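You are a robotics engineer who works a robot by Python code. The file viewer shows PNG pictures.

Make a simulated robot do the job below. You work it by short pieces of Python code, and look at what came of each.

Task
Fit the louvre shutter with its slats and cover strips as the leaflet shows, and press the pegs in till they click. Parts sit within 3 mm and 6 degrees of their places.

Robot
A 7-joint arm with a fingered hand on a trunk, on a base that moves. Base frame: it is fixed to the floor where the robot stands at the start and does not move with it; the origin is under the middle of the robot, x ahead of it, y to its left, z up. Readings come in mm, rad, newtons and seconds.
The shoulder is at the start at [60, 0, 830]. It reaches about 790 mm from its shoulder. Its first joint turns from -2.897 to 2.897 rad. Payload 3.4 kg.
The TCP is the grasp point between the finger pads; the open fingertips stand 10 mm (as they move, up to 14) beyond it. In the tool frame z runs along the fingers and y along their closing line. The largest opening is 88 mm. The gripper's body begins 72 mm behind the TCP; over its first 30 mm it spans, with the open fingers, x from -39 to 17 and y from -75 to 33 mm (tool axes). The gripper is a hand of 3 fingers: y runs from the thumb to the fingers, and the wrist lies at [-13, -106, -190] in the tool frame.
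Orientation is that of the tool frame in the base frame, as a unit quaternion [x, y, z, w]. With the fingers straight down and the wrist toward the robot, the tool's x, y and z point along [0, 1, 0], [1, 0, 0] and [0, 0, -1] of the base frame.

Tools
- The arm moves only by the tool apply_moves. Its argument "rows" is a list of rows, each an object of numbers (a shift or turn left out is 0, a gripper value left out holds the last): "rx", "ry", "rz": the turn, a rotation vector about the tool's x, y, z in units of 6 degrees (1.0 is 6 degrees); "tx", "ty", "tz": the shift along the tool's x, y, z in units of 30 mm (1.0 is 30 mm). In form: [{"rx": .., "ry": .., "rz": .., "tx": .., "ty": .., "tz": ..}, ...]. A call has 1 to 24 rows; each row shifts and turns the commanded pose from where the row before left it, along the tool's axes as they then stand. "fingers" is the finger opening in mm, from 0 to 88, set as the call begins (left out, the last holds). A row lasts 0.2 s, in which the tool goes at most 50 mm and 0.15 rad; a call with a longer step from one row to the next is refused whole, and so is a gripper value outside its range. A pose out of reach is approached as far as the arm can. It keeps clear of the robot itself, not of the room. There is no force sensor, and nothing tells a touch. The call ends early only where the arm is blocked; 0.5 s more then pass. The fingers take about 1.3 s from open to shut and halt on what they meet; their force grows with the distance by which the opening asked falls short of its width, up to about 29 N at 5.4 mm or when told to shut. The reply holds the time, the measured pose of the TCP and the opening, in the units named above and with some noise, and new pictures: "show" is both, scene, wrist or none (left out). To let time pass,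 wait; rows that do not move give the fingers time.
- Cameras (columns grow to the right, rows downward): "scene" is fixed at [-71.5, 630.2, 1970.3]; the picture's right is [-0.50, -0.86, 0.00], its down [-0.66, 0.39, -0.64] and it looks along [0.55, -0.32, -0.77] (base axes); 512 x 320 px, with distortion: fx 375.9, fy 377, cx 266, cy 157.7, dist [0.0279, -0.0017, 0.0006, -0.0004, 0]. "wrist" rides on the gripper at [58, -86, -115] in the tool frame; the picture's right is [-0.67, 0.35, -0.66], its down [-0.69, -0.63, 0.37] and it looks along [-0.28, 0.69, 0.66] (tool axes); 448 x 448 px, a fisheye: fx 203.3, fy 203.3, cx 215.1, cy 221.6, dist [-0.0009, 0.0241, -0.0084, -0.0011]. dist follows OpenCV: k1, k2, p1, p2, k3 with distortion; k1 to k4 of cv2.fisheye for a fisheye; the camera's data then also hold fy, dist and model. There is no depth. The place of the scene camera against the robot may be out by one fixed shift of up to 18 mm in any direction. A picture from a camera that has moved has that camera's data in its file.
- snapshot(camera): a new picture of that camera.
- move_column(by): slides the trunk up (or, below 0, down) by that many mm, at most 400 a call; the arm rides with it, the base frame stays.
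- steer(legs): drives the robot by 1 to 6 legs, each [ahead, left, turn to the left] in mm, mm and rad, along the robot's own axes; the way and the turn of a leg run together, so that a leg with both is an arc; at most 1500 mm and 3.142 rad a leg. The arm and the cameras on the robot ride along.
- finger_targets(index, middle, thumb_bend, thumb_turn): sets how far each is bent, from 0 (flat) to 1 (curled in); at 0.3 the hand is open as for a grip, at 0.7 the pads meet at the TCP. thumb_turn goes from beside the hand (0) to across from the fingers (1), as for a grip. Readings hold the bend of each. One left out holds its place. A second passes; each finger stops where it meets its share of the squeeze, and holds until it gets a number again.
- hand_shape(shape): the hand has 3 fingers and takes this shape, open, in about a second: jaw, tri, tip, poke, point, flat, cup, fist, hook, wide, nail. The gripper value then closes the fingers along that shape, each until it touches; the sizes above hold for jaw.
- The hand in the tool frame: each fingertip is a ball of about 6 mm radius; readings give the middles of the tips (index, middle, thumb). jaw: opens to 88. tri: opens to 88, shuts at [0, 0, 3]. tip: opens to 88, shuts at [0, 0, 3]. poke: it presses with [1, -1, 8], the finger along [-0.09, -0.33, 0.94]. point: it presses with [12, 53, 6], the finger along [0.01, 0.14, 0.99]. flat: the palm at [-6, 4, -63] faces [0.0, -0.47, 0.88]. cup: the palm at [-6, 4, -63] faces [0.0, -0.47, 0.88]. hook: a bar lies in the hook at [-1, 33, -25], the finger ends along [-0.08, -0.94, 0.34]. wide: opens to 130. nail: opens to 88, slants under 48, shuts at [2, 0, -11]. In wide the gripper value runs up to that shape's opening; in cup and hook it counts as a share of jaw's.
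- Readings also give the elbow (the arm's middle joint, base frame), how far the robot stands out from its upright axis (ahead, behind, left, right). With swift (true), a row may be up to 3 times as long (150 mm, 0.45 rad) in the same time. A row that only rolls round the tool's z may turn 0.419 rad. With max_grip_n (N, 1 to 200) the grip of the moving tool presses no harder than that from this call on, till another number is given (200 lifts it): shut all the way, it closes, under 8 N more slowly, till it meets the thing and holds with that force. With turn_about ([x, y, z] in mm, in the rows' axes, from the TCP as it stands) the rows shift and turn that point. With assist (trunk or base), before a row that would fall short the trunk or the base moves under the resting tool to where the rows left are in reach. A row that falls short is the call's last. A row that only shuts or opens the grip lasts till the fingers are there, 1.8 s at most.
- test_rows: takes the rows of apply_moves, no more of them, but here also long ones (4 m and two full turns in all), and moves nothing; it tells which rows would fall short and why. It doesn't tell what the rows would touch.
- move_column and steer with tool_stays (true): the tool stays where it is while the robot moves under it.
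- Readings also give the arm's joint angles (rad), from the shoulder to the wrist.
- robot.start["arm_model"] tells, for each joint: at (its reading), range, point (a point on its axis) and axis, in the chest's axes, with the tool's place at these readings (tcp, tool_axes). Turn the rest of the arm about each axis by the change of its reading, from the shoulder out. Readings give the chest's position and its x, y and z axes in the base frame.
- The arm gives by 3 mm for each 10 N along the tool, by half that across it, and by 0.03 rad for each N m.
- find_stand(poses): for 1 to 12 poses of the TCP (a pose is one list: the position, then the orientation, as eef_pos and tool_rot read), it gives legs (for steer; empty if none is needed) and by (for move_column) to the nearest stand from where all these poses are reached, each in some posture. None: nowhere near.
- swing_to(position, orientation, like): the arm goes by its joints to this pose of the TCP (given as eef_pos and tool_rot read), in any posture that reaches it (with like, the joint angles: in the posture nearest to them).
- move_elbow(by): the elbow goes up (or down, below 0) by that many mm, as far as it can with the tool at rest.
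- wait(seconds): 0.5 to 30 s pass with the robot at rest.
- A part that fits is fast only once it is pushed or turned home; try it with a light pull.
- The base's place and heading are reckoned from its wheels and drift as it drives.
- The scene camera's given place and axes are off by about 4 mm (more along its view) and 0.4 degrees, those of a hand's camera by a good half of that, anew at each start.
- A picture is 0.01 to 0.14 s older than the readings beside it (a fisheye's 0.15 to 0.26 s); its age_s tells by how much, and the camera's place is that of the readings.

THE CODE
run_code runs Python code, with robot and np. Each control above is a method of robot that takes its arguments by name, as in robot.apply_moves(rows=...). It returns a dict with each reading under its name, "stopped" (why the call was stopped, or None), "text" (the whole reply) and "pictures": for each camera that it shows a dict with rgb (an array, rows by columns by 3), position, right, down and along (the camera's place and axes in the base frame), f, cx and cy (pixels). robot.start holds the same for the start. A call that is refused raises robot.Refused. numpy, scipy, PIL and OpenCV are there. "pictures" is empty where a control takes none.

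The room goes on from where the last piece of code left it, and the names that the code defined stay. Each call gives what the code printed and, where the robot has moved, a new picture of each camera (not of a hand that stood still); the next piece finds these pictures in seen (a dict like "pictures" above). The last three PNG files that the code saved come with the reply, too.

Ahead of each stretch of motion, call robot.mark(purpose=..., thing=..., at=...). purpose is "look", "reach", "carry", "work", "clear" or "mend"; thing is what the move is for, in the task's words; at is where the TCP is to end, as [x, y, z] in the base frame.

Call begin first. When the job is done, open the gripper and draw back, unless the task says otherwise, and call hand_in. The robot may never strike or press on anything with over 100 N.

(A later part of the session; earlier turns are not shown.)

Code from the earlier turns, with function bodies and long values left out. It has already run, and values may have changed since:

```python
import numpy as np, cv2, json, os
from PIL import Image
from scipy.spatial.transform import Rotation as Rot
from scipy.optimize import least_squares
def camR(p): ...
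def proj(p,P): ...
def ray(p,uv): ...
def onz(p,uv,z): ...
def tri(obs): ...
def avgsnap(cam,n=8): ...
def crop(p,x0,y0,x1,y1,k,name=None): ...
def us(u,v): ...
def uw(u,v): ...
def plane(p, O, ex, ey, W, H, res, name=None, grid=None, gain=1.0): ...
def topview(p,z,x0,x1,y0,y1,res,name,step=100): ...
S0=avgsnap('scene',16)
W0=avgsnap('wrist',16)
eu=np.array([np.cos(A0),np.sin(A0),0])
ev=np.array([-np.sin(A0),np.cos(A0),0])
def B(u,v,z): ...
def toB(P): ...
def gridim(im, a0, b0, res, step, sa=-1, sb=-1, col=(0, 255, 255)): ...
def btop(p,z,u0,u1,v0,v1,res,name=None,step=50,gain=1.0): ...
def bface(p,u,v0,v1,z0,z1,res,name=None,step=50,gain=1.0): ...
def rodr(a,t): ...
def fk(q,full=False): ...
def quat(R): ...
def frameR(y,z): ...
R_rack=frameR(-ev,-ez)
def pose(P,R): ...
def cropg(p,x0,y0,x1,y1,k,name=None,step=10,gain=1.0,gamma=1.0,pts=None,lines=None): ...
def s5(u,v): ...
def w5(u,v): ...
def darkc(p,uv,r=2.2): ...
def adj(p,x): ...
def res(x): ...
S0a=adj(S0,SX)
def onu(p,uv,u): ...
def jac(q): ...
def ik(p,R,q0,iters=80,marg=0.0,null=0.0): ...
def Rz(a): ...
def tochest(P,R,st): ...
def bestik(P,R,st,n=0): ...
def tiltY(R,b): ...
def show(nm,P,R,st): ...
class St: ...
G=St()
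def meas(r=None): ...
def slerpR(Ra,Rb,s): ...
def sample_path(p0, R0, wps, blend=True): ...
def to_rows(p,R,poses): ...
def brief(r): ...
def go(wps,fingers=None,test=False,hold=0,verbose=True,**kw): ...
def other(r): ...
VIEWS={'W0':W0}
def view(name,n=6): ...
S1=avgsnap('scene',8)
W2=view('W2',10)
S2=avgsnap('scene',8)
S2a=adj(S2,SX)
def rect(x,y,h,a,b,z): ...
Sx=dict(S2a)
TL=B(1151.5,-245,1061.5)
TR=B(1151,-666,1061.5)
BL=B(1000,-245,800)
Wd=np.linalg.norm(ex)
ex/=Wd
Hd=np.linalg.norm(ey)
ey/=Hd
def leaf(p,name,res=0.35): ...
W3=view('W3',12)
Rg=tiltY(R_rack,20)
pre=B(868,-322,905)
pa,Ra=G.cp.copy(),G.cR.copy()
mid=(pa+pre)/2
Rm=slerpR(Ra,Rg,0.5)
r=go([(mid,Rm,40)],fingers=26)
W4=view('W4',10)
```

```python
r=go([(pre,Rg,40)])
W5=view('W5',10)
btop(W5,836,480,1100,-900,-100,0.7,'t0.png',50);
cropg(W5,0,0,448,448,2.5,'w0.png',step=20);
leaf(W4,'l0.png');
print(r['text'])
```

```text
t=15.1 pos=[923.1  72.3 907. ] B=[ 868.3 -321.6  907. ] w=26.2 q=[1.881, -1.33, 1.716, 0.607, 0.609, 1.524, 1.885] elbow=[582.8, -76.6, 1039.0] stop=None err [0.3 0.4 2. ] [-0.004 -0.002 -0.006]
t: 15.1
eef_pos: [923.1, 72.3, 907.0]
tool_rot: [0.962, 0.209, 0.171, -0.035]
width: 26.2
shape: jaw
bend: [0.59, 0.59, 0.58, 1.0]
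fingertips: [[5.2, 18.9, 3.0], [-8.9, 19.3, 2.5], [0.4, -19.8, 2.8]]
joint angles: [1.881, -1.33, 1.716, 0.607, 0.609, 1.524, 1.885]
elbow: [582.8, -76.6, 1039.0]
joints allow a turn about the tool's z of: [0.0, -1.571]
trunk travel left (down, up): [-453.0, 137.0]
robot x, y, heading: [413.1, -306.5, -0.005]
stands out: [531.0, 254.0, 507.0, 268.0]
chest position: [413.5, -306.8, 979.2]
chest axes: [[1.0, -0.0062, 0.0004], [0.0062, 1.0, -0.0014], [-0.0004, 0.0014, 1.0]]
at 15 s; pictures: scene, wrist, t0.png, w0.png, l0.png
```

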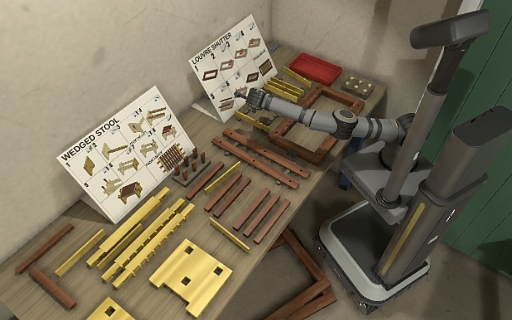

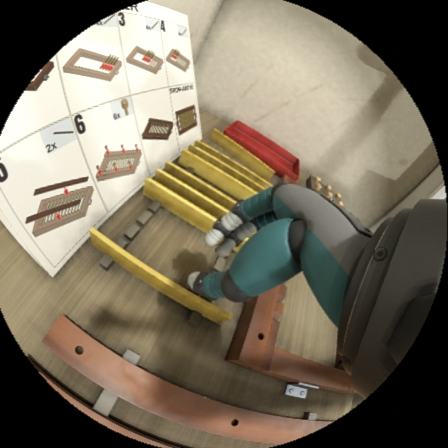

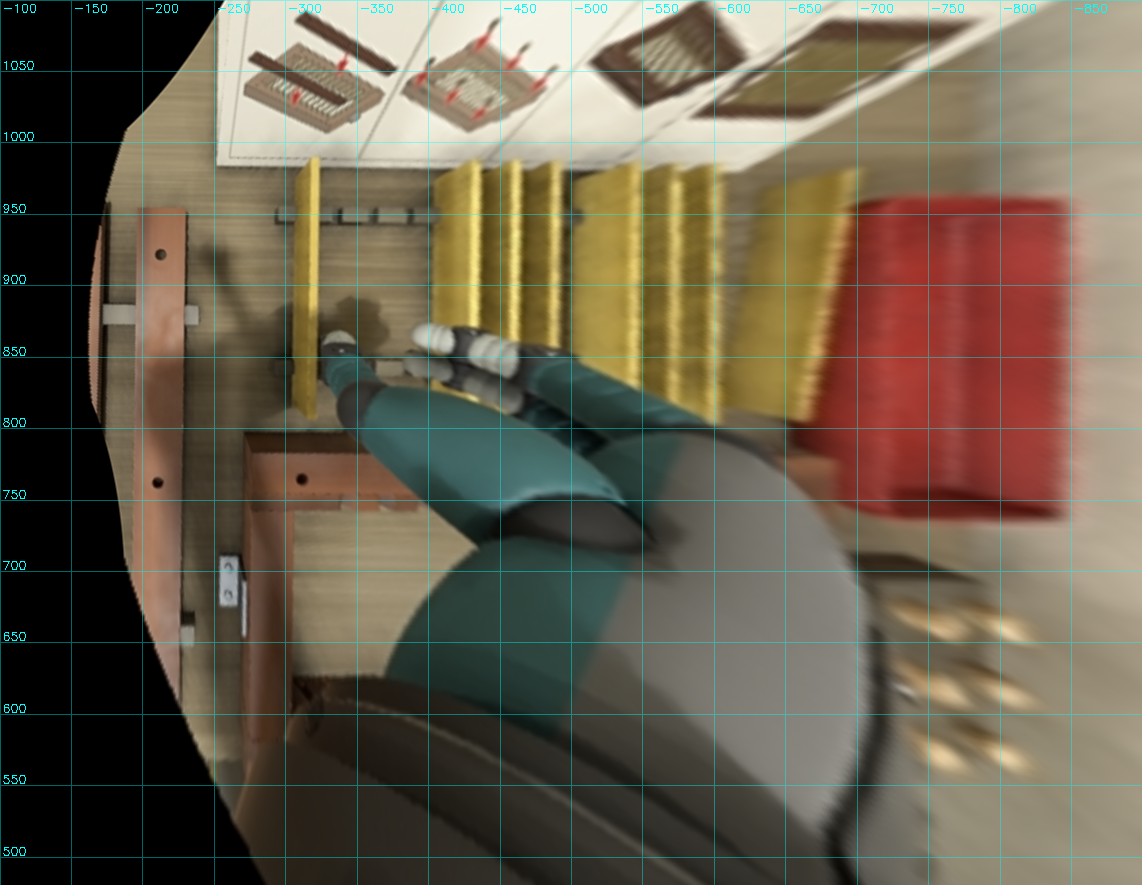

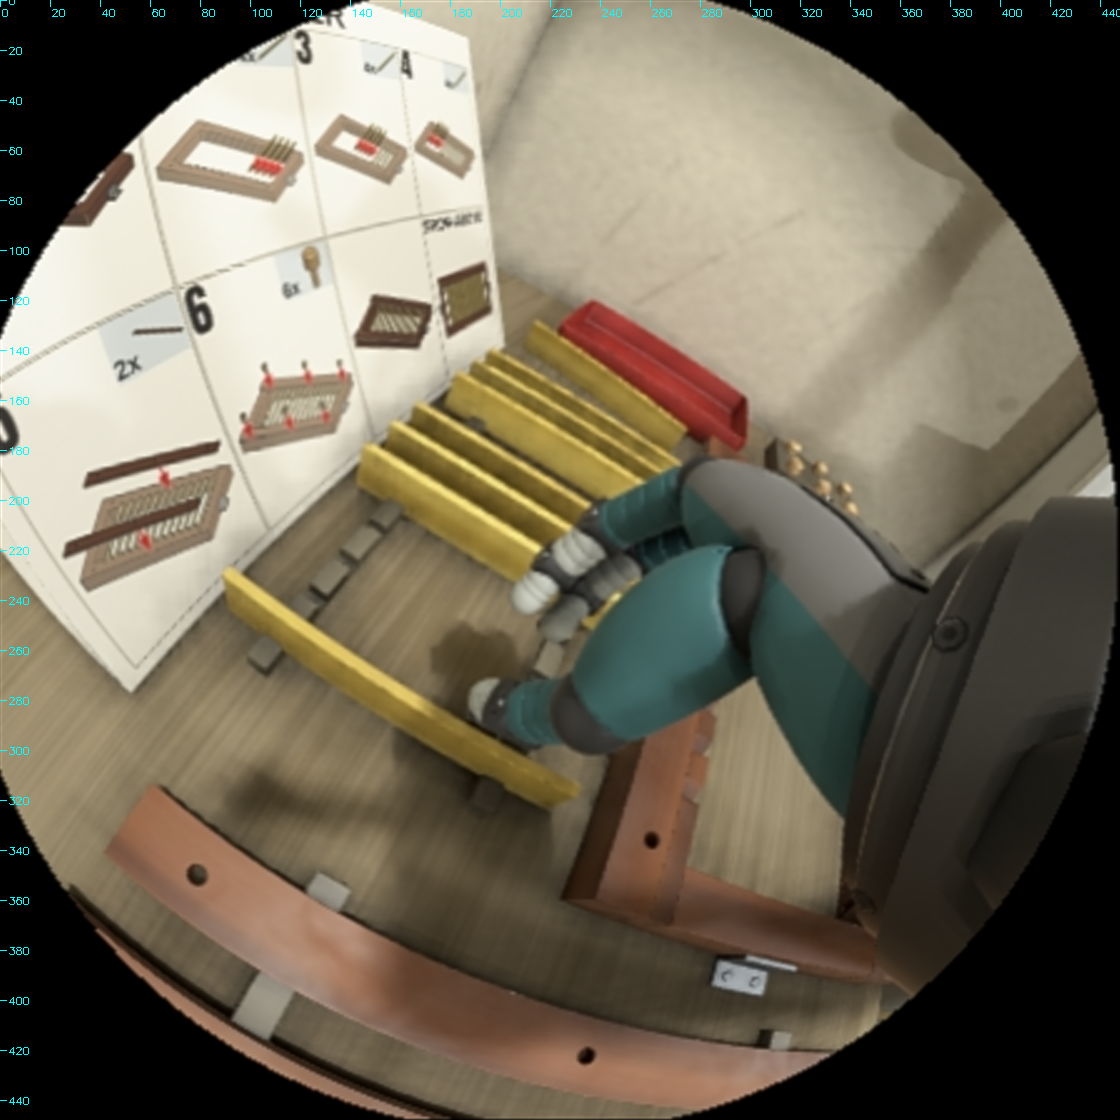

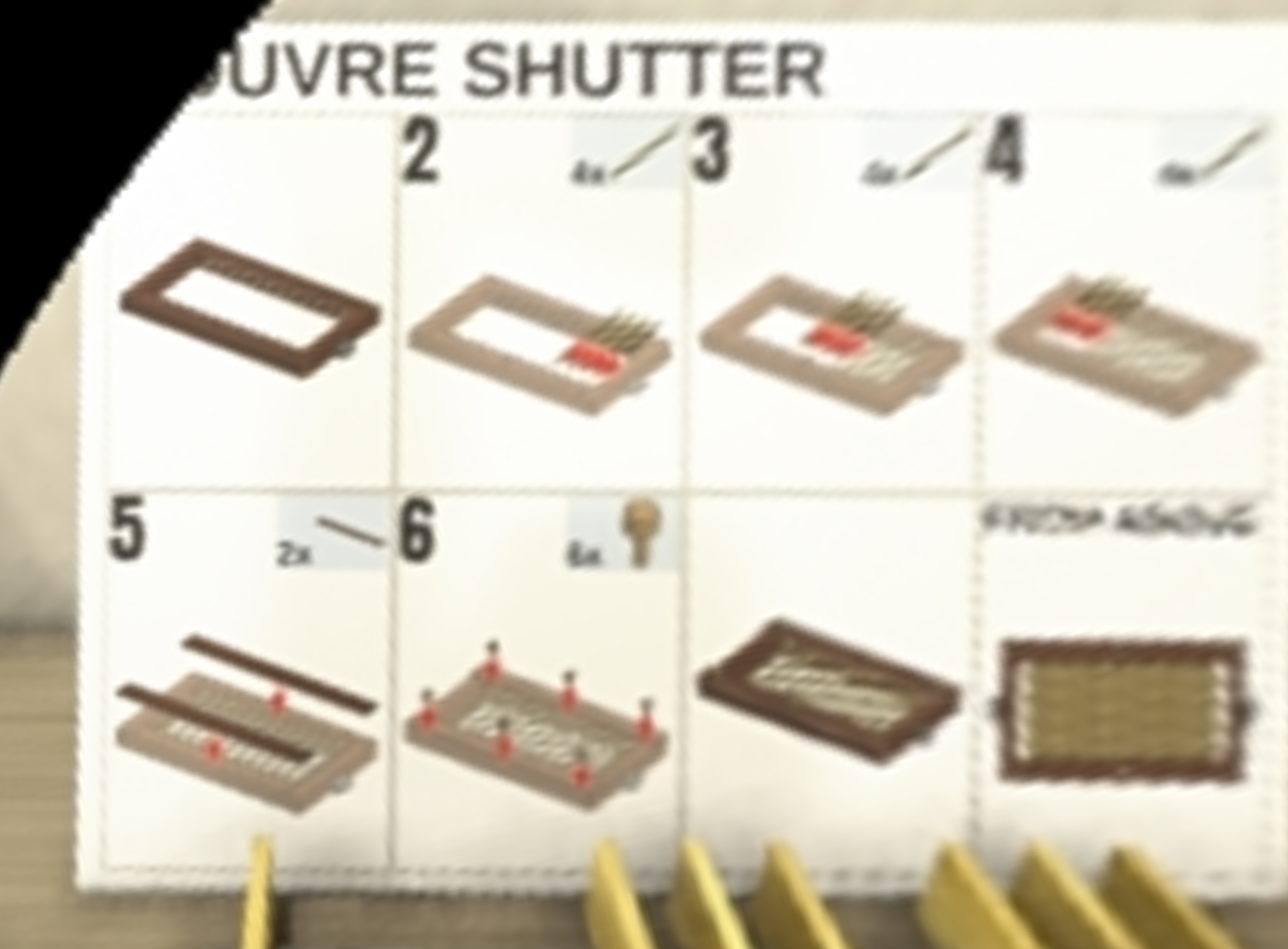

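```python
for n in ('W1','W2','W3','W4','W5'):
    p=VIEWS[n]; e,R=meas(p['read']); print(n,(R.T@(p['position']-e)).round(2),Rot.from_matrix(R.T@camR(p)).as_rotvec().round(4))
from scipy import ndimage as ndi
def gray(p):
    if 'g' not in p: p['g']=p['rgb'].astype(np.float32).mean(2)
    return p['g']
def patch(p,P,e1,e2,half,res,chan=None):
    n=int(round(half/res)); t=np.arange(-n,n+1)*res; A,Bq=np.meshgrid(t,t)
    Q=P+A[...,None]*e1+Bq[...,None]*e2
    uv=proj(p,Q.reshape(-1,3))
    g=gray(p) if chan is None else p['rgb'][...,chan]
    return ndi.map_coordinates(g.astype(float),[uv[:,1],uv[:,0]],order=3,mode='nearest').reshape(A.shape),A,Bq
def hole(p,P,rad=4.0,search=7):
    # centre of a dark round hole in the level plane through P; gives pixel and plane point
    P=np.array(P,float)
    im,A,Bq=patch(p,P,eu,ev,search+rad+3,0.4,0)
    k=ndi.gaussian_filter(im,rad*0.55/0.4); k[np.hypot(A,Bq)>search]=1e9
    i=np.unravel_index(k.argmin(),k.shape); P=P+A[i]*eu+Bq[i]*ev
    for _ in range(3):
        im,A,Bq=patch(p,P,eu,ev,rad+5,0.25,0); D=np.hypot(A,Bq)
        ring=(D>rad+2.5)&(D<rad+4.5); M=np.c_[np.ones(ring.sum()),A[ring],Bq[ring]]
        c=np.linalg.lstsq(M,im[ring],rcond=None)[0]; bg=c[0]+c[1]*A+c[2]*Bq
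        d=(1-im/bg)*(D<rad+2.5); top=np.percentile(d[D<rad],60); w=np.clip((d/top-0.3)/0.4,0,1)
        P=P+(w*A).sum()/w.sum()*eu+(w*Bq).sum()/w.sum()*ev
    return proj(p,P)[0],P,np.sqrt(w.sum()*0.0625/np.pi),top
HP={'NL':B(562,-312,833),'NM':B(562,-483,833),'NR':B(561,-654,833),'FL':B(769,-313,833),'FM':B(769,-484,833),'FR':B(768,-654,833),
    's1n':B(591,-147,819),'s1m':B(762,-148,819),'s1f':B(933,-148,819),'s2n':B(584,-212,819),'s2m':B(755,-212,819),'s2f':B(926,-212,819)}
vis={'W0':['NL','NM','NR','s1n','s1m','s2n','s2m'],'W1':['NL','NM','s1n'],'W2':['NL','NM','NR','FL','s1n','s2n','s1m','s2m'],'W3':['NM','NR','FL','FM','s1m','s1f','s2m','s2f'],'W4':['FL','NM','NR','s2f'],'W5':['FL','s2m','s2f']}
off={'W0':B(0,9,0),'W1':B(2,5,0),'W2':B(0,3,0)}
OBS=[]; tiles=[]
for n,L in vis.items():
    for k in L:
        uv,P,r_,top=hole(VIEWS[n],HP[k]+off.get(n,0)); OBS.append((n,k,uv,0.25)); print(n,k,toB(P).round(1),round(r_,2),round(top,2))
```

```text
W1 [  57.26  -86.73 -114.88] [-0.7236  0.8172  2.2849]
W2 [  57.64  -84.64 -115.98] [-0.7257  0.8206  2.2841]
W3 [  57.64  -84.52 -114.8 ] [-0.7234  0.8203  2.2834]
W4 [  57.69  -85.64 -114.18] [-0.7285  0.817   2.2801]
W5 [  58.07  -85.44 -115.43] [-0.7263  0.814   2.2848]
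W0 NL [ 563.4 -303.1  833. ] 4.7 0.32
W0 NM [ 562.3 -474.   833. ] 4.62 0.26
W0 NR [ 561.5 -644.9  833. ] 5.24 0.15
W0 s1n [ 592.8 -134.6  819. ] 4.68 0.33
W0 s1m [ 762.7 -136.7  819. ] 4.79 0.11
W0 s2n [ 585.1 -200.9  819. ] 4.52 0.35
W0 s2m [ 755.3 -201.   819. ] 4.63 0.21
W1 NL [ 562.5 -310.1  833. ] 4.39 0.4
W1 NM [ 562.1 -483.   833. ] 4.69 0.25
W1 s1n [ 593.2 -139.6  819. ] 4.4 0.47
W2 NL [ 561.  -307.7  833. ] 4.18 0.61
W2 NM [ 560.6 -481.2  833. ] 4.3 0.61
W2 NR [ 560.4 -655.7  833. ] 4.55 0.43
W2 FL [ 770.4 -307.8  833. ] 4.38 0.34
W2 s1n [ 591.3 -136.9  819. ] 4.31 0.52
W2 s2n [ 583.3 -204.3  819. ] 4.2 0.57
W2 s1m [ 765.3 -138.2  819. ] 4.33 0.27
W2 s2m [ 757.3 -203.9  819. ] 4.36 0.34
W3 NM [ 563.1 -483.4  833. ] 4.41 0.6
W3 NR [ 561.9 -655.2  833. ] 4.16 0.67
W3 FL [ 769.3 -313.3  833. ] 4.1 0.57
W3 FM [ 768.5 -484.1  833. ] 4.26 0.6
W3 s1m [ 766.  -146.2  819. ] 4.29 0.47
W3 s1f [ 936.5 -148.7  819. ] 4.63 0.28
W3 s2m [ 757.7 -210.5  819. ] 4.15 0.52
W3 s2f [ 928.2 -211.9  819. ] 4.44 0.29
W4 FL [ 769.4 -313.2  833. ] 4.06 0.64
W4 NM [ 559.5 -482.5  833. ] 4.2 0.72
W4 NR [ 556.8 -654.7  833. ] 4.29 0.44
W4 s2f [ 930.9 -212.4  819. ] 4.07 0.63
W5 FL [ 762.6 -312.5  833. ] 4.07 0.74
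W5 s2m [ 751.5 -208.3  819. ] 4.08 0.77
W5 s2f [ 925.  -210.4  819. ] 4.24 0.63
at 15 s; pictures: none, as the robot has not moved
```

```python
print(seen['wrist']['position'],seen['wrist']['along'],W5['position'],W5['along'])
W0['read']=robot.start
HEp=np.array([57.7,-85.6,-115.0]); HER=Rot.from_rotvec([-0.7255,0.8178,2.2834]).as_matrix()   # nominal, as reported
def toolpose(p):
    e,R=meas(p['read']); R2=camR(p)@HER.T; Rm=slerpR(R,R2,0.5)
    return (e+p['position']-Rm@HEp)/2,Rm
def mkcam(p,tp,tR,he,intr=None):
    q=dict(p); Rc=tR@HER@Rot.from_rotvec(he[3:6]).as_matrix()
    q['position']=tp+tR@(HEp+he[:3]); q['right'],q['down'],q['along']=Rc.T
    if intr is not None:
        q['f']=p['f']+intr[0]; q['fy']=p['fy']+intr[0]; q['cx']=p['cx']+intr[1]; q['cy']=p['cy']+intr[2]
    return q
for n in VIEWS: VIEWS[n]['tp'],VIEWS[n]['tR']=toolpose(VIEWS[n]); gray(VIEWS[n])
GRP={'W0':'s0','W1':'s0','W2':'s2'}
def bundle(OBS,PT,he0,free_intr=False,cons=True,verbose=True):
    vn=sorted(set(o[0] for o in OBS)); pn=sorted(set(o[1] for o in OBS)); gn=sorted(set(GRP[v] for v in vn if v in GRP))
    nv,np_,ng=len(vn),len(pn),len(gn)
    byv={v:[o for o in OBS if o[0]==v] for v in vn}
    idx={v:np.array([pn.index(o[1]) for o in byv[v]]) for v in vn}; UV={v:np.array([o[2] for o in byv[v]]) for v in vn}; SG={v:np.array([o[3] for o in byv[v]]) for v in vn}
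    def cams(x):
        he=x[:6]; intr=x[6:9]; out={}
        for i,v in enumerate(vn):
            d=x[9+6*i:15+6*i]; tp=VIEWS[v]['tp']+d[:3]; tR=Rot.from_rotvec(d[3:]).as_matrix()@VIEWS[v]['tR']
            if v in GRP:
                g=x[9+6*nv+3*gn.index(GRP[v]):][:3]; c=np.array([400,-300,0.]); tp=Rz(g[2])@(tp-c)+c+[g[0],g[1],0]; tR=Rz(g[2])@tR
            out[v]=mkcam(VIEWS[v],tp,tR,he,intr); out[v]['tp2']=tp; out[v]['tR2']=tR
        return out
    def res(x):
        C=cams(x); P=x[9+6*nv+3*ng:].reshape(-1,3); r=[]
        for i,v in enumerate(vn):
            r.append(((proj(C[v],P[idx[v]])-UV[v])/SG[v][:,None]).ravel())
            d=x[9+6*i:15+6*i]; r.append(d[:3]/0.35); r.append(d[3:]/0.0012)
        r.append(x[:3]/3); r.append(x[3:6]/0.006); r.append(x[6:9]/(1.0 if free_intr else 0.001))
        g=x[9+6*nv:9+6*nv+3*ng].reshape(-1,3); r.append((g/[15,15,0.02]).ravel())
        for grp in (['NL','NM','NR','FL','FM','FR'],['s1n','s1m','s1f','s2n','s2m','s2f']):
            z=np.array([P[pn.index(k),2] for k in grp if k in pn]); 
            if len(z): r.append((z-z.mean())/0.15)
        return np.concatenate(r)
    x0=np.r_[he0,np.zeros(3+6*nv+3*ng),np.array([PT[k] for k in pn]).ravel()]
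    xs=np.r_[[1,1,1,.003,.003,.003],[1,1,1],[1,1,1,.003,.003,.003]*nv,[1,1,.003]*ng,np.ones(3*np_)]
    s=least_squares(res,x0,x_scale=xs,loss='soft_l1',f_scale=2.0)
    cov=np.linalg.inv(s.jac.T@s.jac); sd=np.sqrt(np.diag(cov))
    C=cams(s.x); P={k:s.x[9+6*nv+3*ng:].reshape(-1,3)[i] for i,k in enumerate(pn)}
    if verbose:
        print('cost',round(s.cost,1),'n',len(s.fun)-len(x0),'he',s.x[:6].round(4),'sd',sd[:6].round(4),'intr',s.x[6:9].round(2),sd[6:9].round(2))
        for i,v in enumerate(vn):
            e=proj(C[v],np.array([P[o[1]] for o in byv[v]]))-UV[v]; d=s.x[9+6*i:15+6*i]
            print(v,len(e),'rms %.2f'%np.sqrt((e**2).mean()),d[:3].round(2),(d[3:]*1000).round(1))
        print('groups',gn,s.x[9+6*nv:9+6*nv+3*ng].round(4))
    return s.x[:6],C,P,s.x[6:9]
HE,CAM,PT,_=bundle(OBS,HP,np.zeros(6))
for k in PT: print(k,toB(PT[k]).round(1))
```

```text
[ 901.   156.7 1035. ] [ 0.2499 -0.6501 -0.7176] [ 901.   156.7 1035. ] [ 0.2499 -0.6501 -0.7176]
cost 29.0 n 44 he [ 1.1749e+00  1.4253e+00  1.9420e-01  2.6000e-03 -2.2000e-03 -5.0000e-04] sd [9.797e-01 8.536e-01 2.944e+00 1.900e-03 1.900e-03 1.800e-03] intr [ 0. -0.  0.] [0. 0. 0.]
W0 7 rms 0.07 [ 0.07 -0.04  0.14] [ 0.  -1.1 -0.3]
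W1 3 rms 0.05 [-0.06  0.04 -0.08] [ 0.2  0.3 -0.1]
W2 8 rms 0.12 [ 0.    0.   -0.64] [-0.9  0.9 -0. ]
W3 8 rms 0.12 [0.18 0.33 0.58] [ 3.1 -0.4 -2.9]
W4 4 rms 0.16 [-0.88 -0.42  0.03] [-2.7  1.4  5.4]
W5 3 rms 0.12 [ 0.43  0.06 -0.07] [ 0.2 -0.4  0.1]
groups ['s0', 's2'] [ 7.6430e+00 -5.8099e+00 -4.5000e-03  7.6351e+00  2.6914e+00 -8.0000e-03]
FL [ 768.3 -313.1  838. ]
FM [ 766.4 -482.   838. ]
NL [ 565.3 -311.6  838. ]
NM [ 564.1 -481.   837.9]
NR [ 562.7 -650.1  837.9]
s1f [ 933.7 -150.1  824.2]
s1m [ 765.  -147.5  824.2]
s1n [ 595.8 -144.9  824.2]
s2f [ 926.  -213.   824.2]
s2m [ 756.9 -211.5  824.2]
s2n [ 587.7 -210.6  824.2]
at 15 s; pictures: none, as the robot has not moved
```

```python
# static mask of the hand in the wrist picture (generous)
def handmask():
    m=np.zeros((448,448),np.uint8)
    poly=np.array([[164,318],[178,292],[184,268],[200,262],[200,232],[214,208],[240,194],[272,178],[300,180],[340,198],[372,222],[390,204],[448,192],[448,448],[350,410],[332,350],[300,282],[250,308],[210,328],[176,336]])
    cv2.fillPoly(m,[poly],1); Y,X=np.mgrid[:448,:448]; m[np.hypot(X-223.5,Y-223.5)>219]=1
    return m
HM=handmask()
def free(p,Q):
    uv=np.round(proj(p,Q)).astype(int)
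    ok=(uv>=0).all(1)&(uv<448).all(1)
    return ok&(HM[np.clip(uv[:,1],0,447),np.clip(uv[:,0],0,447)]==0)
def pxsize(p,P,e1,e2):
    a=proj(p,[P,P+e1,P+e2]); J=np.stack([a[1]-a[0],a[2]-a[0]],1); return J
def match(pref,p,P,e1,e2,half,res=0.6,search=8):
    Jr=pxsize(pref,P,e1,e2); Jp=pxsize(p,P,e1,e2)
    Cr=np.linalg.inv(Jr.T@Jr)*0.7**2; Cp=np.linalg.inv(Jp.T@Jp)*0.7**2
    def blur(im,C):
        n=15; t=np.arange(-n,n+1)*res; A,Bq=np.meshgrid(t,t); Ci=np.linalg.inv(C+np.eye(2)*0.05)
        k=np.exp(-0.5*(Ci[0,0]*A*A+2*Ci[0,1]*A*Bq+Ci[1,1]*Bq*Bq)); return cv2.filter2D(im.astype(np.float32),-1,(k/k.sum()).astype(np.float32))
    T=blur(patch(pref,P,e1,e2,half+search,res)[0],Cp); m=int(round(search/res)); T=T[m:-m,m:-m]
    I=blur(patch(p,P,e1,e2,half+search,res)[0],Cr)
    c=cv2.matchTemplate(I,T,cv2.TM_CCOEFF_NORMED); j,i=np.unravel_index(c.argmax(),c.shape)
    if min(i,j)==0 or max(i,j)==c.shape[0]-1: return None,0
    z=c[j-1:j+2,i-1:i+2].astype(float); g=np.array([z[1,2]-z[1,0],z[2,1]-z[0,1]])/2
    H=np.array([[z[1,2]+z[1,0]-2*z[1,1],(z[2,2]+z[0,0]-z[0,2]-z[2,0])/4],[0,z[2,1]+z[0,1]-2*z[1,1]]]); H[1,0]=H[0,1]
    d=-np.linalg.solve(H,g)
    Q=P+(i+d[0]-m)*res*e1+(j+d[1]-m)*res*e2
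    return proj(p,Q)[0],c.max()
# leaflet plane from corners in W3/W4
cTL,_=tri([(CAM['W3'],(622/2.5,131/2.5)),(CAM['W0'],uw(668,133))]); cTR,_=tri([(CAM['W3'],(843/2.5,427/2.5)),(CAM['W4'],(689/2.5,211/2.5)),(CAM['W5'],(469/2.5,36/2.5))])
cBL,_=tri([(CAM['W3'],(406/2.5,280/2.5)),(CAM['W4'],(115/2.5,384/2.5)),(CAM['W5'],(132/2.5,692/2.5))])
print(toB(cTL),toB(cTR),toB(cBL))
ex=-ev.copy(); TL=cTR+ev*420; ey=cBL-TL; ey-=ex*(ey@ex); Hd=np.linalg.norm(ey); ey/=Hd; Wd=420
im=leaf(CAM['W4'],None)
LF={'d2':(420,150),'d3':(712,150),'d4':(1003,150),'d5':(128,530),'d6':(415,530),'f1a':(200,262),'f1b':(350,320),'f2a':(490,300),'f2b':(600,355),'f3a':(780,300),'f3b':(850,330),'f4':(1090,310),'peg':(640,525),'x2':(300,550),'f5a':(195,655),'f5b':(335,715),'f6a':(490,665),'f6b':(640,730),'f7a':(780,650),'f7b':(920,700),'f8a':(1020,665),'f8b':(1230,670),'t1':(480,68),'t2':(640,68),'t3':(795,68),'ab':(1110,520)}
for k,(a,b) in LF.items(): cv2.circle(im,(a,b),40,(0,0,255),1)
Image.fromarray(im).save('l0.png')
```

```text
[1147.36743625 -257.33408479 1067.61383596] [1140.68832778 -670.48461808 1068.17134499] [ 999.6318835  -255.93379404  808.59376622]
at 15 s; pictures: l0.png
```

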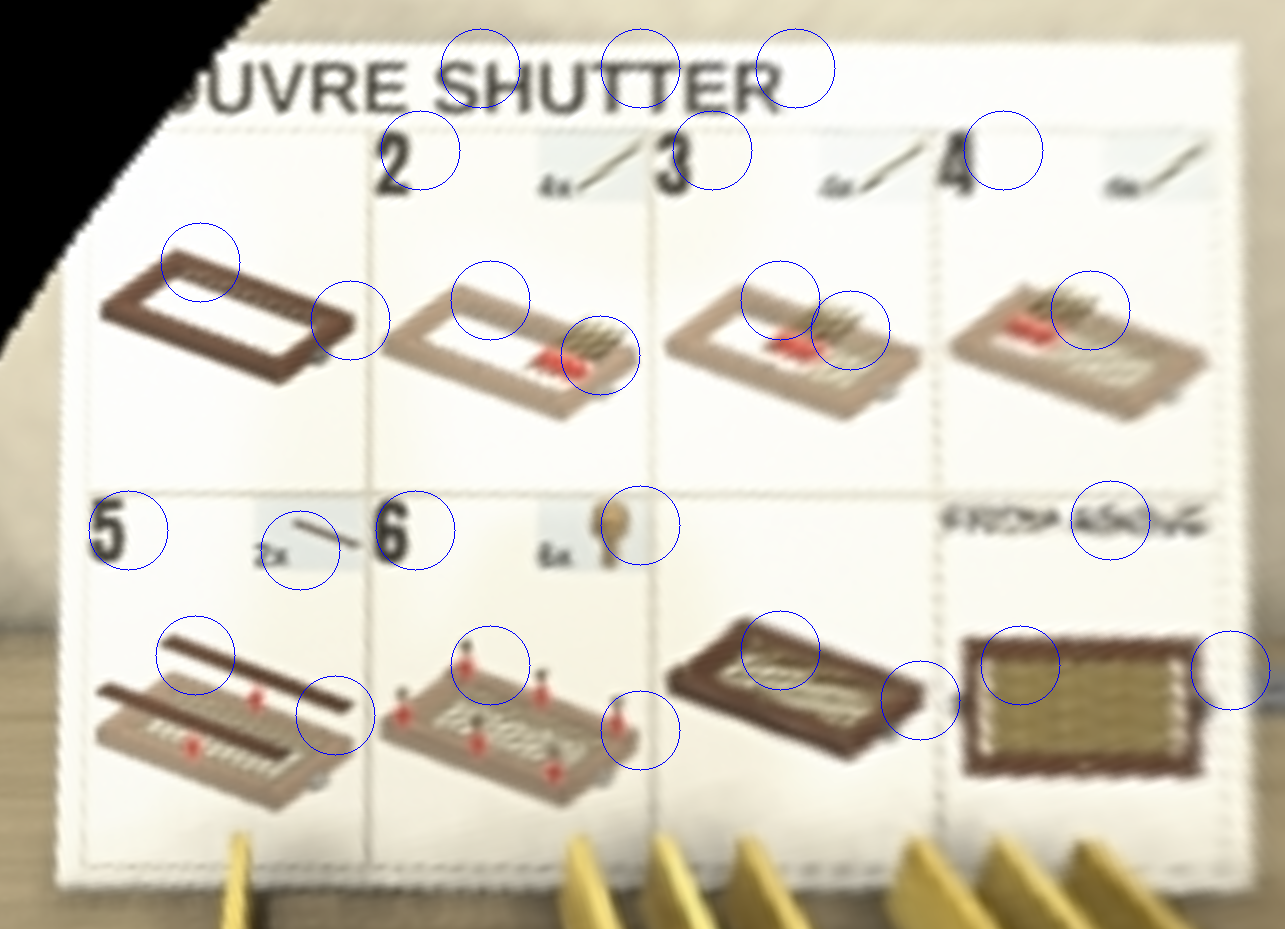

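```python
LF={'d2':(392,165),'d3':(675,165),'d4':(958,165),'d5':(115,530),'d6':(395,530),'f1a':(175,280),'f1b':(310,345),'f2a':(450,315),'f2b':(585,355),'f3a':(730,315),'f3b':(820,335),'f4':(1045,315),'peg':(605,535),'x2':(300,545),'f5a':(180,665),'f5b':(325,720),'f6a':(465,670),'f6b':(605,735),'f7a':(740,645),'f7b':(890,700),'f8a':(985,660),'f8b':(1180,750),'t1':(430,90),'t2':(620,90),'t3':(765,90)}
for k,(a,b) in LF.items(): PT['L'+k]=TL+(a*0.35-15)*ex+(b*0.35-15)*ey
def leafobs(n,cam,half=15,search=7,thr=0.9):
    out=[]
    for k in LF:
        P=PT['L'+k]; Q=[P+(half+4)*(i*ex+j*ey) for i in(-1,0,1) for j in (-1,0,1)]
        if not free(cam,Q).all(): continue
        if n=='W4': out.append((n,'L'+k,proj(cam,P)[0],0.15)); continue
        uv,c=match(CAM['W4'],cam,P,ex,ey,half,search=search)
        if uv is not None and c>thr: out.append((n,'L'+k,uv,0.15))
    return out
HOBS=[(n,k,uv,0.15) for n,k,uv,s in OBS]
for it in range(2):
    LOBS=[]
    for n in ('W0','W1','W2','W3','W4','W5'): LOBS+=leafobs(n,CAM[n],search=8 if it==0 else 4)
    cnt={}
    for o in LOBS: cnt[o[1]]=cnt.get(o[1],0)+1
    LOBS=[o for o in LOBS if cnt[o[1]]>1]
    HE,CAM,P_,_=bundle(HOBS+LOBS,PT,HE); PT.update(P_)
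for k in HP: print(k,toB(PT[k]).round(1))
_=bundle(HOBS+LOBS,PT,HE,free_intr=True)
```

```text
cost 58.6 n 189 he [ 2.2603e+00  1.0298e+00  6.8200e-02  3.5000e-03 -8.0000e-04 -1.5000e-03] sd [6.9720e-01 6.8340e-01 2.9222e+00 1.3000e-03 1.1000e-03 1.4000e-03] intr [ 0. -0.  0.] [0. 0. 0.]
W0 32 rms 0.06 [0.07 0.   0.14] [ 0.  -1.4  0. ]
W1 6 rms 0.06 [-0.07 -0.01 -0.14] [ 0.6 -0.  -0.4]
W2 30 rms 0.06 [ 0.    0.   -0.85] [-0.3  4.2 -0. ]
W3 31 rms 0.05 [0.1  0.49 1.41] [ 2.5 -3.3 -7.2]
W4 26 rms 0.06 [-0.84 -0.86  0.17] [-1.7  2.2  3.6]
W5 18 rms 0.04 [ 0.55  0.15 -0.27] [0.3 0.4 1.2]
groups ['s0', 's2'] [ 7.48   -4.3548 -0.0099  9.2292  4.0282 -0.011 ]
cost 58.3 n 189 he [ 2.2669e+00  1.0231e+00  7.2500e-02  3.5000e-03 -8.0000e-04 -1.5000e-03] sd [6.9720e-01 6.8340e-01 2.9222e+00 1.3000e-03 1.1000e-03 1.4000e-03] intr [ 0. -0.  0.] [0. 0. 0.]
W0 32 rms 0.06 [0.07 0.   0.14] [ 0.  -1.4  0. ]
W1 6 rms 0.06 [-0.07 -0.01 -0.15] [ 0.6 -0.  -0.4]
W2 30 rms 0.06 [ 0.    0.   -0.85] [-0.3  4.2 -0. ]
W3 31 rms 0.05 [0.1  0.49 1.41] [ 2.6 -3.3 -7.2]
W4 26 rms 0.06 [-0.84 -0.86  0.18] [-1.7  2.2  3.6]
W5 18 rms 0.04 [ 0.55  0.15 -0.27] [0.3 0.4 1.2]
groups ['s0', 's2'] [ 7.4712 -4.341  -0.0099  9.2168  4.044  -0.011 ]
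NL [ 566.4 -311.1  838.9]
NM [ 564.6 -480.1  838.9]
NR [ 562.7 -649.1  838.8]
FL [ 769.  -312.9  838.9]
FM [ 767.3 -481.7  838.9]
Traceback (most recent call last):
  File "code23", line 21, in <module>
    for k in HP: print(k,toB(PT[k]).round(1))
                             ~~^^^
KeyError: 'FR'
at 15 s; pictures: none, as the robot has not moved
```

```python
r=robot.wait(seconds=0.5); G.last=r; G.log.append(r); print(r['text'])
W6=view('W6',10); W6['tp'],W6['tR']=toolpose(W6); gray(W6)
print(W6['position'],W5['position'],W6['along'],W5['along'])
c=dict(CAM['W5']); c['rgb']=W6['rgb']; c['g']=W6['g']
o6=leafobs('W6',c,search=4); o5={o[1]:o[2] for o in LOBS if o[0]=='W5'}
print(np.array([o[2]-o5[o[1]] for o in o6 if o[1] in o5]).round(2).T)
for k in ('FL','s2m','s2f'): print(k,hole(c,PT[k])[0]-hole(CAM['W5'],PT[k])[0])
d=np.clip(128+(W6['rgb']-W5['rgb'])*3,0,255).astype(np.uint8); Image.fromarray(d).resize((896,896)).save('d.png')
```

```text
t: 15.6
eef_pos: [923.2, 71.4, 907.9]
tool_rot: [0.962, 0.21, 0.169, -0.037]
width: 26.2
shape: jaw
bend: [0.59, 0.59, 0.58, 1.0]
fingertips: [[5.2, 18.9, 3.0], [-8.9, 19.3, 2.5], [0.4, -19.8, 2.8]]
joint angles: [1.881, -1.328, 1.716, 0.609, 0.609, 1.522, 1.881]
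elbow: [582.8, -76.6, 1039.0]
trunk travel left (down, up): [-453.0, 137.0]
robot x, y, heading: [413.1, -306.5, -0.005]
stands out: [532.0, 254.0, 507.0, 268.0]
chest position: [413.6, -306.7, 979.2]
chest axes: [[1.0, -0.0063, 0.0003], [0.0063, 1.0, -0.0015], [-0.0003, 0.0015, 1.0]]
[ 903.   155.8 1034.6] [ 901.   156.7 1035. ] [ 0.2518 -0.65   -0.717 ] [ 0.2499 -0.6501 -0.7176]
[[ 0.85  0.36  0.25  0.05  0.02  0.43  0.93  1.09  1.03  0.7   0.61  0.47
   0.25  0.16  0.01]
 [-0.38 -0.25 -0.36 -0.41 -0.49 -0.76 -0.37 -0.38 -0.57 -0.53 -0.57 -0.65
  -0.6  -0.71 -0.76]]
FL [ 1.04997588 -2.01747614]
s2m [ 1.61680781 -2.15748971]
s2f [ 1.88077019 -1.0369084 ]
at 16 s; pictures: scene, wrist, d.png
```

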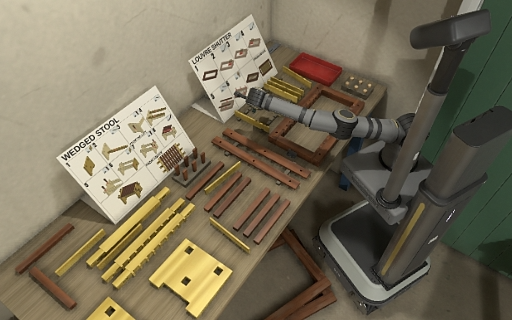

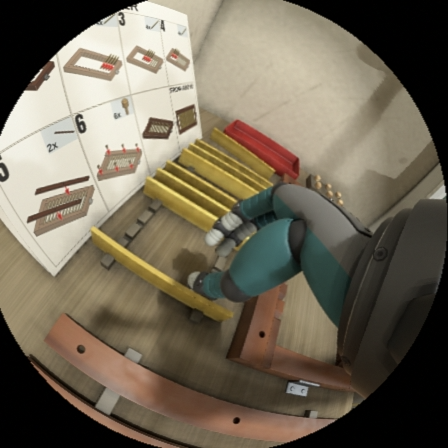

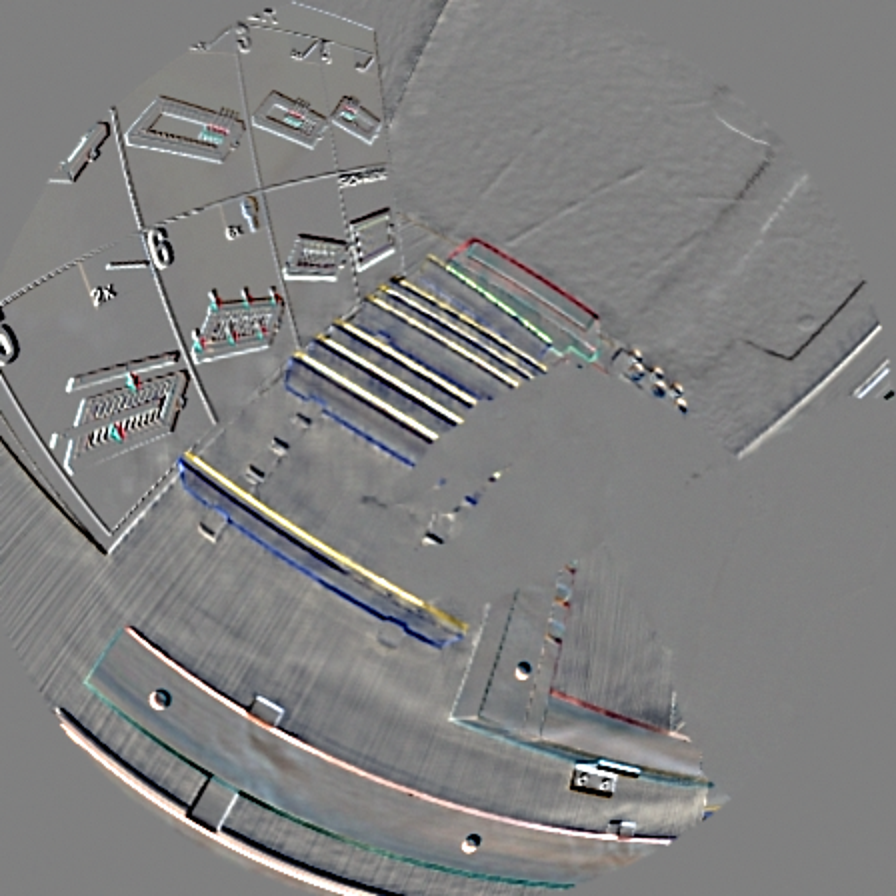

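```python
def toolcam(p,he):
    return mkcam(p,np.zeros(3),np.eye(3),he)
def ballring(c,P,r):
    d=P-c['position']; d/=np.linalg.norm(d); a=np.cross(d,[0,0,1.]); a/=np.linalg.norm(a); b=np.cross(d,a)
    t=np.linspace(0,2*np.pi,25)[:,None]; return P+r*(np.cos(t)*a+np.sin(t)*b)
ims=[]
for p in (W0,W2,W6):
    c=toolcam(p,np.zeros(6))
    ims.append(cropg(c,160,190,260,340,7,lines=[ballring(c,np.array(t),6) for t in p['read']['fingertips']],gamma=0.8))
Image.fromarray(np.hstack(ims[1:])).save('d.png')
cropg(W6,170,170,330,320,7,'w0.png',gamma=0.8);
```

```text
at 16 s; pictures: d.png, w0.png
```

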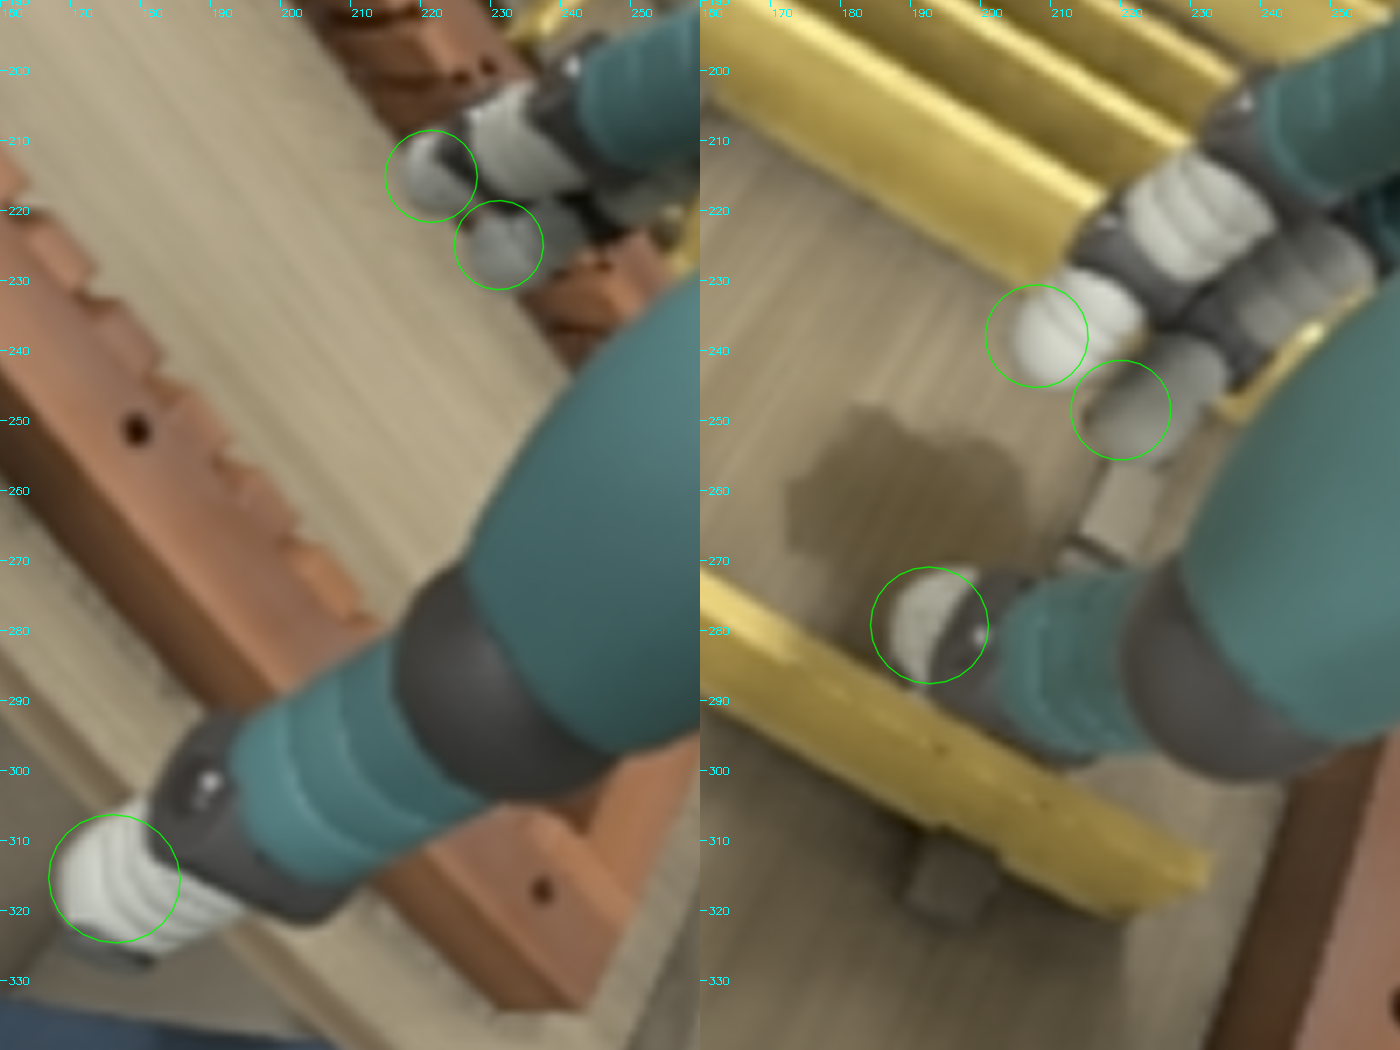

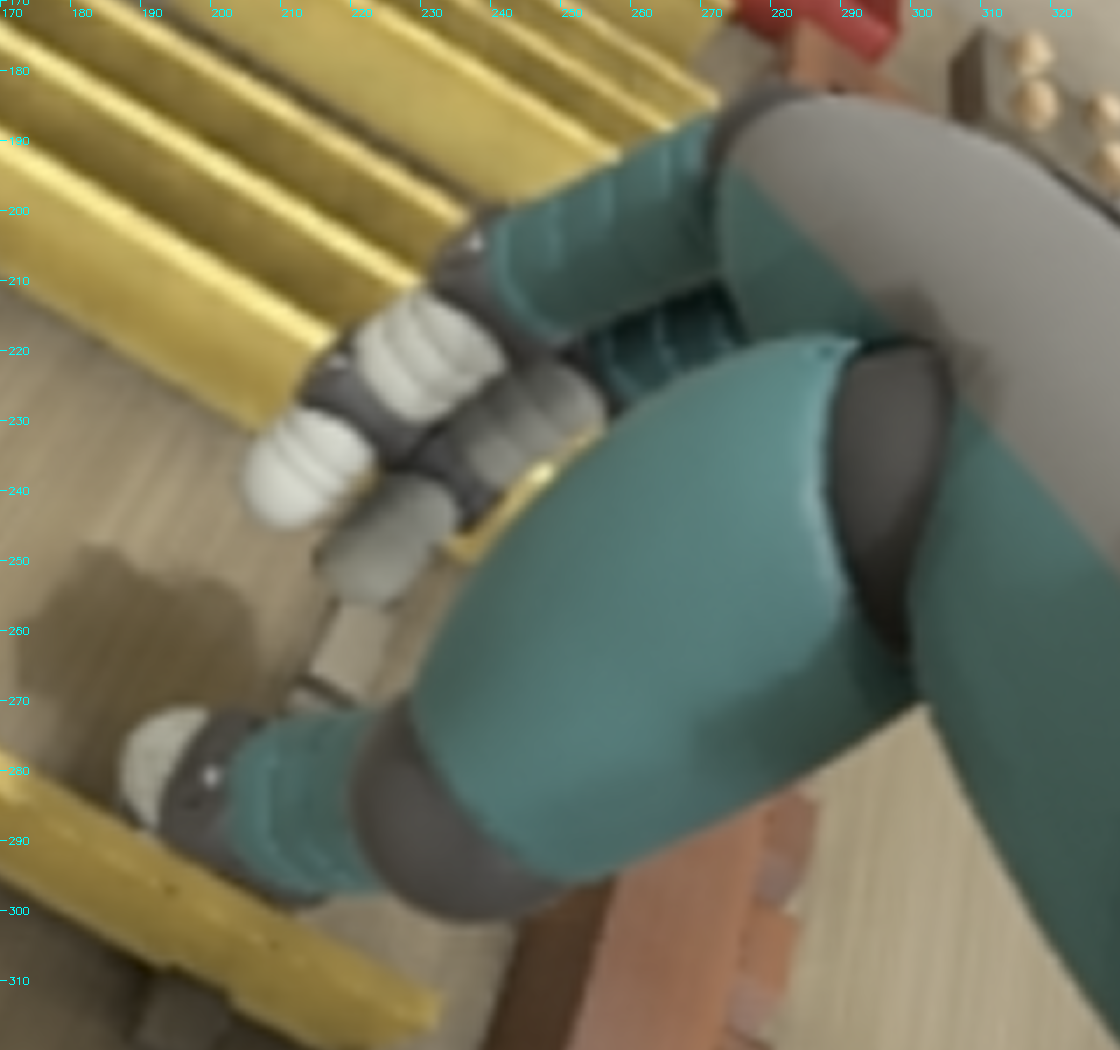

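```python
LOOSE={'W1','W2','W3','W4','W5'}
TIPOBS=[(np.array([5.2,18.9,3.0]),np.array([211.0,238.3])),(np.array([-8.9,19.3,2.5]),np.array([221.8,249.0])),(np.array([0.4,-19.8,2.8]),np.array([195.2,279.3])),
        (np.array([5.0,48.7,1.3]),np.array([223.8,215.5])),(np.array([-9.1,50.3,2.4]),np.array([233.0,225.3])),(np.array([-0.3,-49.6,1.0]),np.array([177.6,316.5]))]
def bundle(OBS,PT,he0,free_intr=False,verbose=True,tipsig=1.0):
    vn=sorted(set(o[0] for o in OBS)); pn=sorted(set(o[1] for o in OBS)); gn=sorted(set(GRP[v] for v in vn if v in GRP))
    nv,np_,ng=len(vn),len(pn),len(gn)
    byv={v:[o for o in OBS if o[0]==v] for v in vn}
    idx={v:np.array([pn.index(o[1]) for o in byv[v]]) for v in vn}; UV={v:np.array([o[2] for o in byv[v]]) for v in vn}; SG={v:np.array([o[3] for o in byv[v]]) for v in vn}
    base={v:{k:VIEWS[v][k] for k in('f','fy','cx','cy','dist','model')} for v in vn}
    def cams(x,full=False):
        he=x[:6]; intr=x[6:9]; out={}
        for i,v in enumerate(vn):
            d=x[9+6*i:15+6*i]; tp=VIEWS[v]['tp']+d[:3]; tR=Rot.from_rotvec(d[3:]).as_matrix()@VIEWS[v]['tR']
            if v in GRP:
                g=x[9+6*nv+3*gn.index(GRP[v]):][:3]; c=np.array([400,-300,0.]); tp=Rz(g[2])@(tp-c)+c+[g[0],g[1],0]; tR=Rz(g[2])@tR
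            out[v]=mkcam(VIEWS[v] if full else base[v],tp,tR,he,intr); out[v]['tp2']=tp; out[v]['tR2']=tR
        return out
    def res(x):
        C=cams(x); P=x[9+6*nv+3*ng:].reshape(-1,3); r=[]
        for i,v in enumerate(vn):
            r.append(((proj(C[v],P[idx[v]])-UV[v])/SG[v][:,None]).ravel())
            d=x[9+6*i:15+6*i]; k=5 if v in LOOSE else 1; r.append(d[:3]/0.4/k); r.append(d[3:]/0.0013/k)
        r.append(x[:3]/1.6); r.append(x[3:6]/0.004); r.append(x[6:9]/(1.0 if free_intr else 0.001))
        c=mkcam(base[vn[0]],np.zeros(3),np.eye(3),x[:6],x[6:9]); r.append(((proj(c,[t[0] for t in TIPOBS])-[t[1] for t in TIPOBS])/tipsig).ravel())
        g=x[9+6*nv:9+6*nv+3*ng].reshape(-1,3); r.append((g/[15,15,0.02]).ravel())
        for grp in (['NL','NM','NR','FL','FM','FR'],['s1n','s1m','s1f','s2n','s2m','s2f']):
            z=np.array([P[pn.index(k),2] for k in grp if k in pn]); 
            if len(z): r.append((z-z.mean())/0.1)
        return np.concatenate(r)
    x0=np.r_[he0,np.zeros(3+6*nv+3*ng),np.array([PT[k] for k in pn]).ravel()]
    xs=np.r_[[1,1,1,.003,.003,.003],[1,1,1],[1,1,1,.003,.003,.003]*nv,[1,1,.003]*ng,np.ones(3*np_)]
    s=least_squares(res,x0,x_scale=xs,loss='soft_l1',f_scale=2.0)
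    cov=np.linalg.inv(s.jac.T@s.jac); sd=np.sqrt(np.diag(cov))
    C=cams(s.x,True); P={k:s.x[9+6*nv+3*ng:].reshape(-1,3)[i] for i,k in enumerate(pn)}
    if verbose:
        print('cost',round(s.cost,1),'n',len(s.fun)-len(x0),'he',s.x[:3].round(2),(s.x[3:6]*1e3).round(1),'sd',sd[:3].round(2),(sd[3:6]*1e3).round(1),'intr',s.x[6:9].round(2),sd[6:9].round(2))
        for i,v in enumerate(vn):
            e=proj(C[v],np.array([P[o[1]] for o in byv[v]]))-UV[v]; d=s.x[9+6*i:15+6*i]
            print(v,len(e),'rms %.2f'%np.sqrt((e**2).mean()),toB(d[:3]).round(2),(toB(d[3:])*1000).round(1))
        print('groups',gn,s.x[9+6*nv:9+6*nv+3*ng].round(4))
    return s.x[:6],C,P,s.x[6:9]
np.set_printoptions(suppress=True,linewidth=160)
c=dict(CAM['W5']); c['rgb']=W6['rgb']; c['g']=W6['g']
HOBS+=[('W6',k,hole(c,PT[k])[0],0.15) for k in ('FL','s2m','s2f')]; LOBS+=o6
HE,CAM,P_,_=bundle(HOBS+LOBS,PT,HE); PT.update(P_)
for k in HP: 
    if k in PT: print(k,toB(PT[k]).round(1))
c=toolcam(W6,HE)
def onx(c,uv,x):
    r=ray(c,uv); t=(x-c['position'][0])/r[:,0]; return c['position']+r*t[:,None]
print('index',onx(c,[[211,238.3]],5.2).round(1),onx(c,[[220,226]],6.5).round(1),onx(c,[[240,210]],8).round(1),onx(c,[[280,196]],11).round(1))
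print('thumb',onx(c,[[195,279.3]],0.4).round(1),onx(c,[[203,284]],1).round(1),onx(c,[[235,284]],2).round(1))
```

```text
cost 26.9 n 237 he [ 0.81 -0.05  1.44] [ 1.  -0.1  1.7] sd [0.58 0.67 0.87] [1.9 1.7 2.1] intr [-0.  0.  0.] [0. 0. 0.]
W0 32 rms 0.06 [0.01 0.01 0.07] [-0.7 -0.7  0. ]
W1 6 rms 0.05 [-0.02 -0.38 -0.6 ] [-0.  -1.2 -0.6]
W2 30 rms 0.05 [ 0.17 -0.04 -1.45] [ 2.   3.4 -0.4]
W3 31 rms 0.05 [0.36 0.72 1.43] [ 0.1 -3.7 -1.8]
W4 26 rms 0.07 [-0.63 -1.84  0.56] [-1.3  3.7  9.7]
W5 18 rms 0.03 [ 0.13 -2.97  0.23] [-0.5  2.3  7.6]
W6 18 rms 0.06 [-0.01  0.15 -0.07] [ 0.7 -0.5 -0.6]
groups ['s0', 's2'] [ 9.8804 -5.3061 -0.0034 10.0732  2.1156 -0.0042]
NL [ 565.  -313.4  837.6]
NM [ 563.4 -481.9  837.7]
NR [ 561.9 -650.7  837.6]
FL [ 767.3 -314.6  837.6]
FM [ 765.9 -483.1  837.6]
s1n [ 595.7 -146.9  823.9]
s1m [ 764.4 -149.7  823.9]
s1f [ 933.5 -151.9  823.9]
s2n [ 587.4 -212.6  823.9]
s2m [ 756.  -213.4  823.9]
s2f [ 924.6 -214.3  823.9]
index [[ 5.2 17.9  1.1]] [[ 6.5 28.  -6. ]] [[  8.   33.5 -27.6]] [[ 11.   15.8 -68.7]]
thumb [[  0.4 -19.3   2.9]] [[  1.  -26.5 -11.5]] [[  2.  -33.1 -43.1]]
at 16 s; pictures: none, as the robot has not moved
```

```python
a=[cropg(VIEWS[n],205,175,295,245,8,gamma=0.75) for n in ('W0','W1','W2','W3')]
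Image.fromarray(np.vstack([np.hstack(a[:2]),np.hstack(a[2:])])).save('d.png')
S6=avgsnap('scene',12)
a=[cropg(S0,440,100,512,165,10,gamma=0.75),cropg(S1,310,135,382,200,10,gamma=0.75),cropg(S2,345,65,417,130,10,gamma=0.75),cropg(S6,220,70,292,135,10,gamma=0.75)]
Image.fromarray(np.vstack([np.hstack(a[:2]),np.hstack(a[2:])])).save('s0.png')
```

```text
at 16 s; pictures: d.png, s0.png
```

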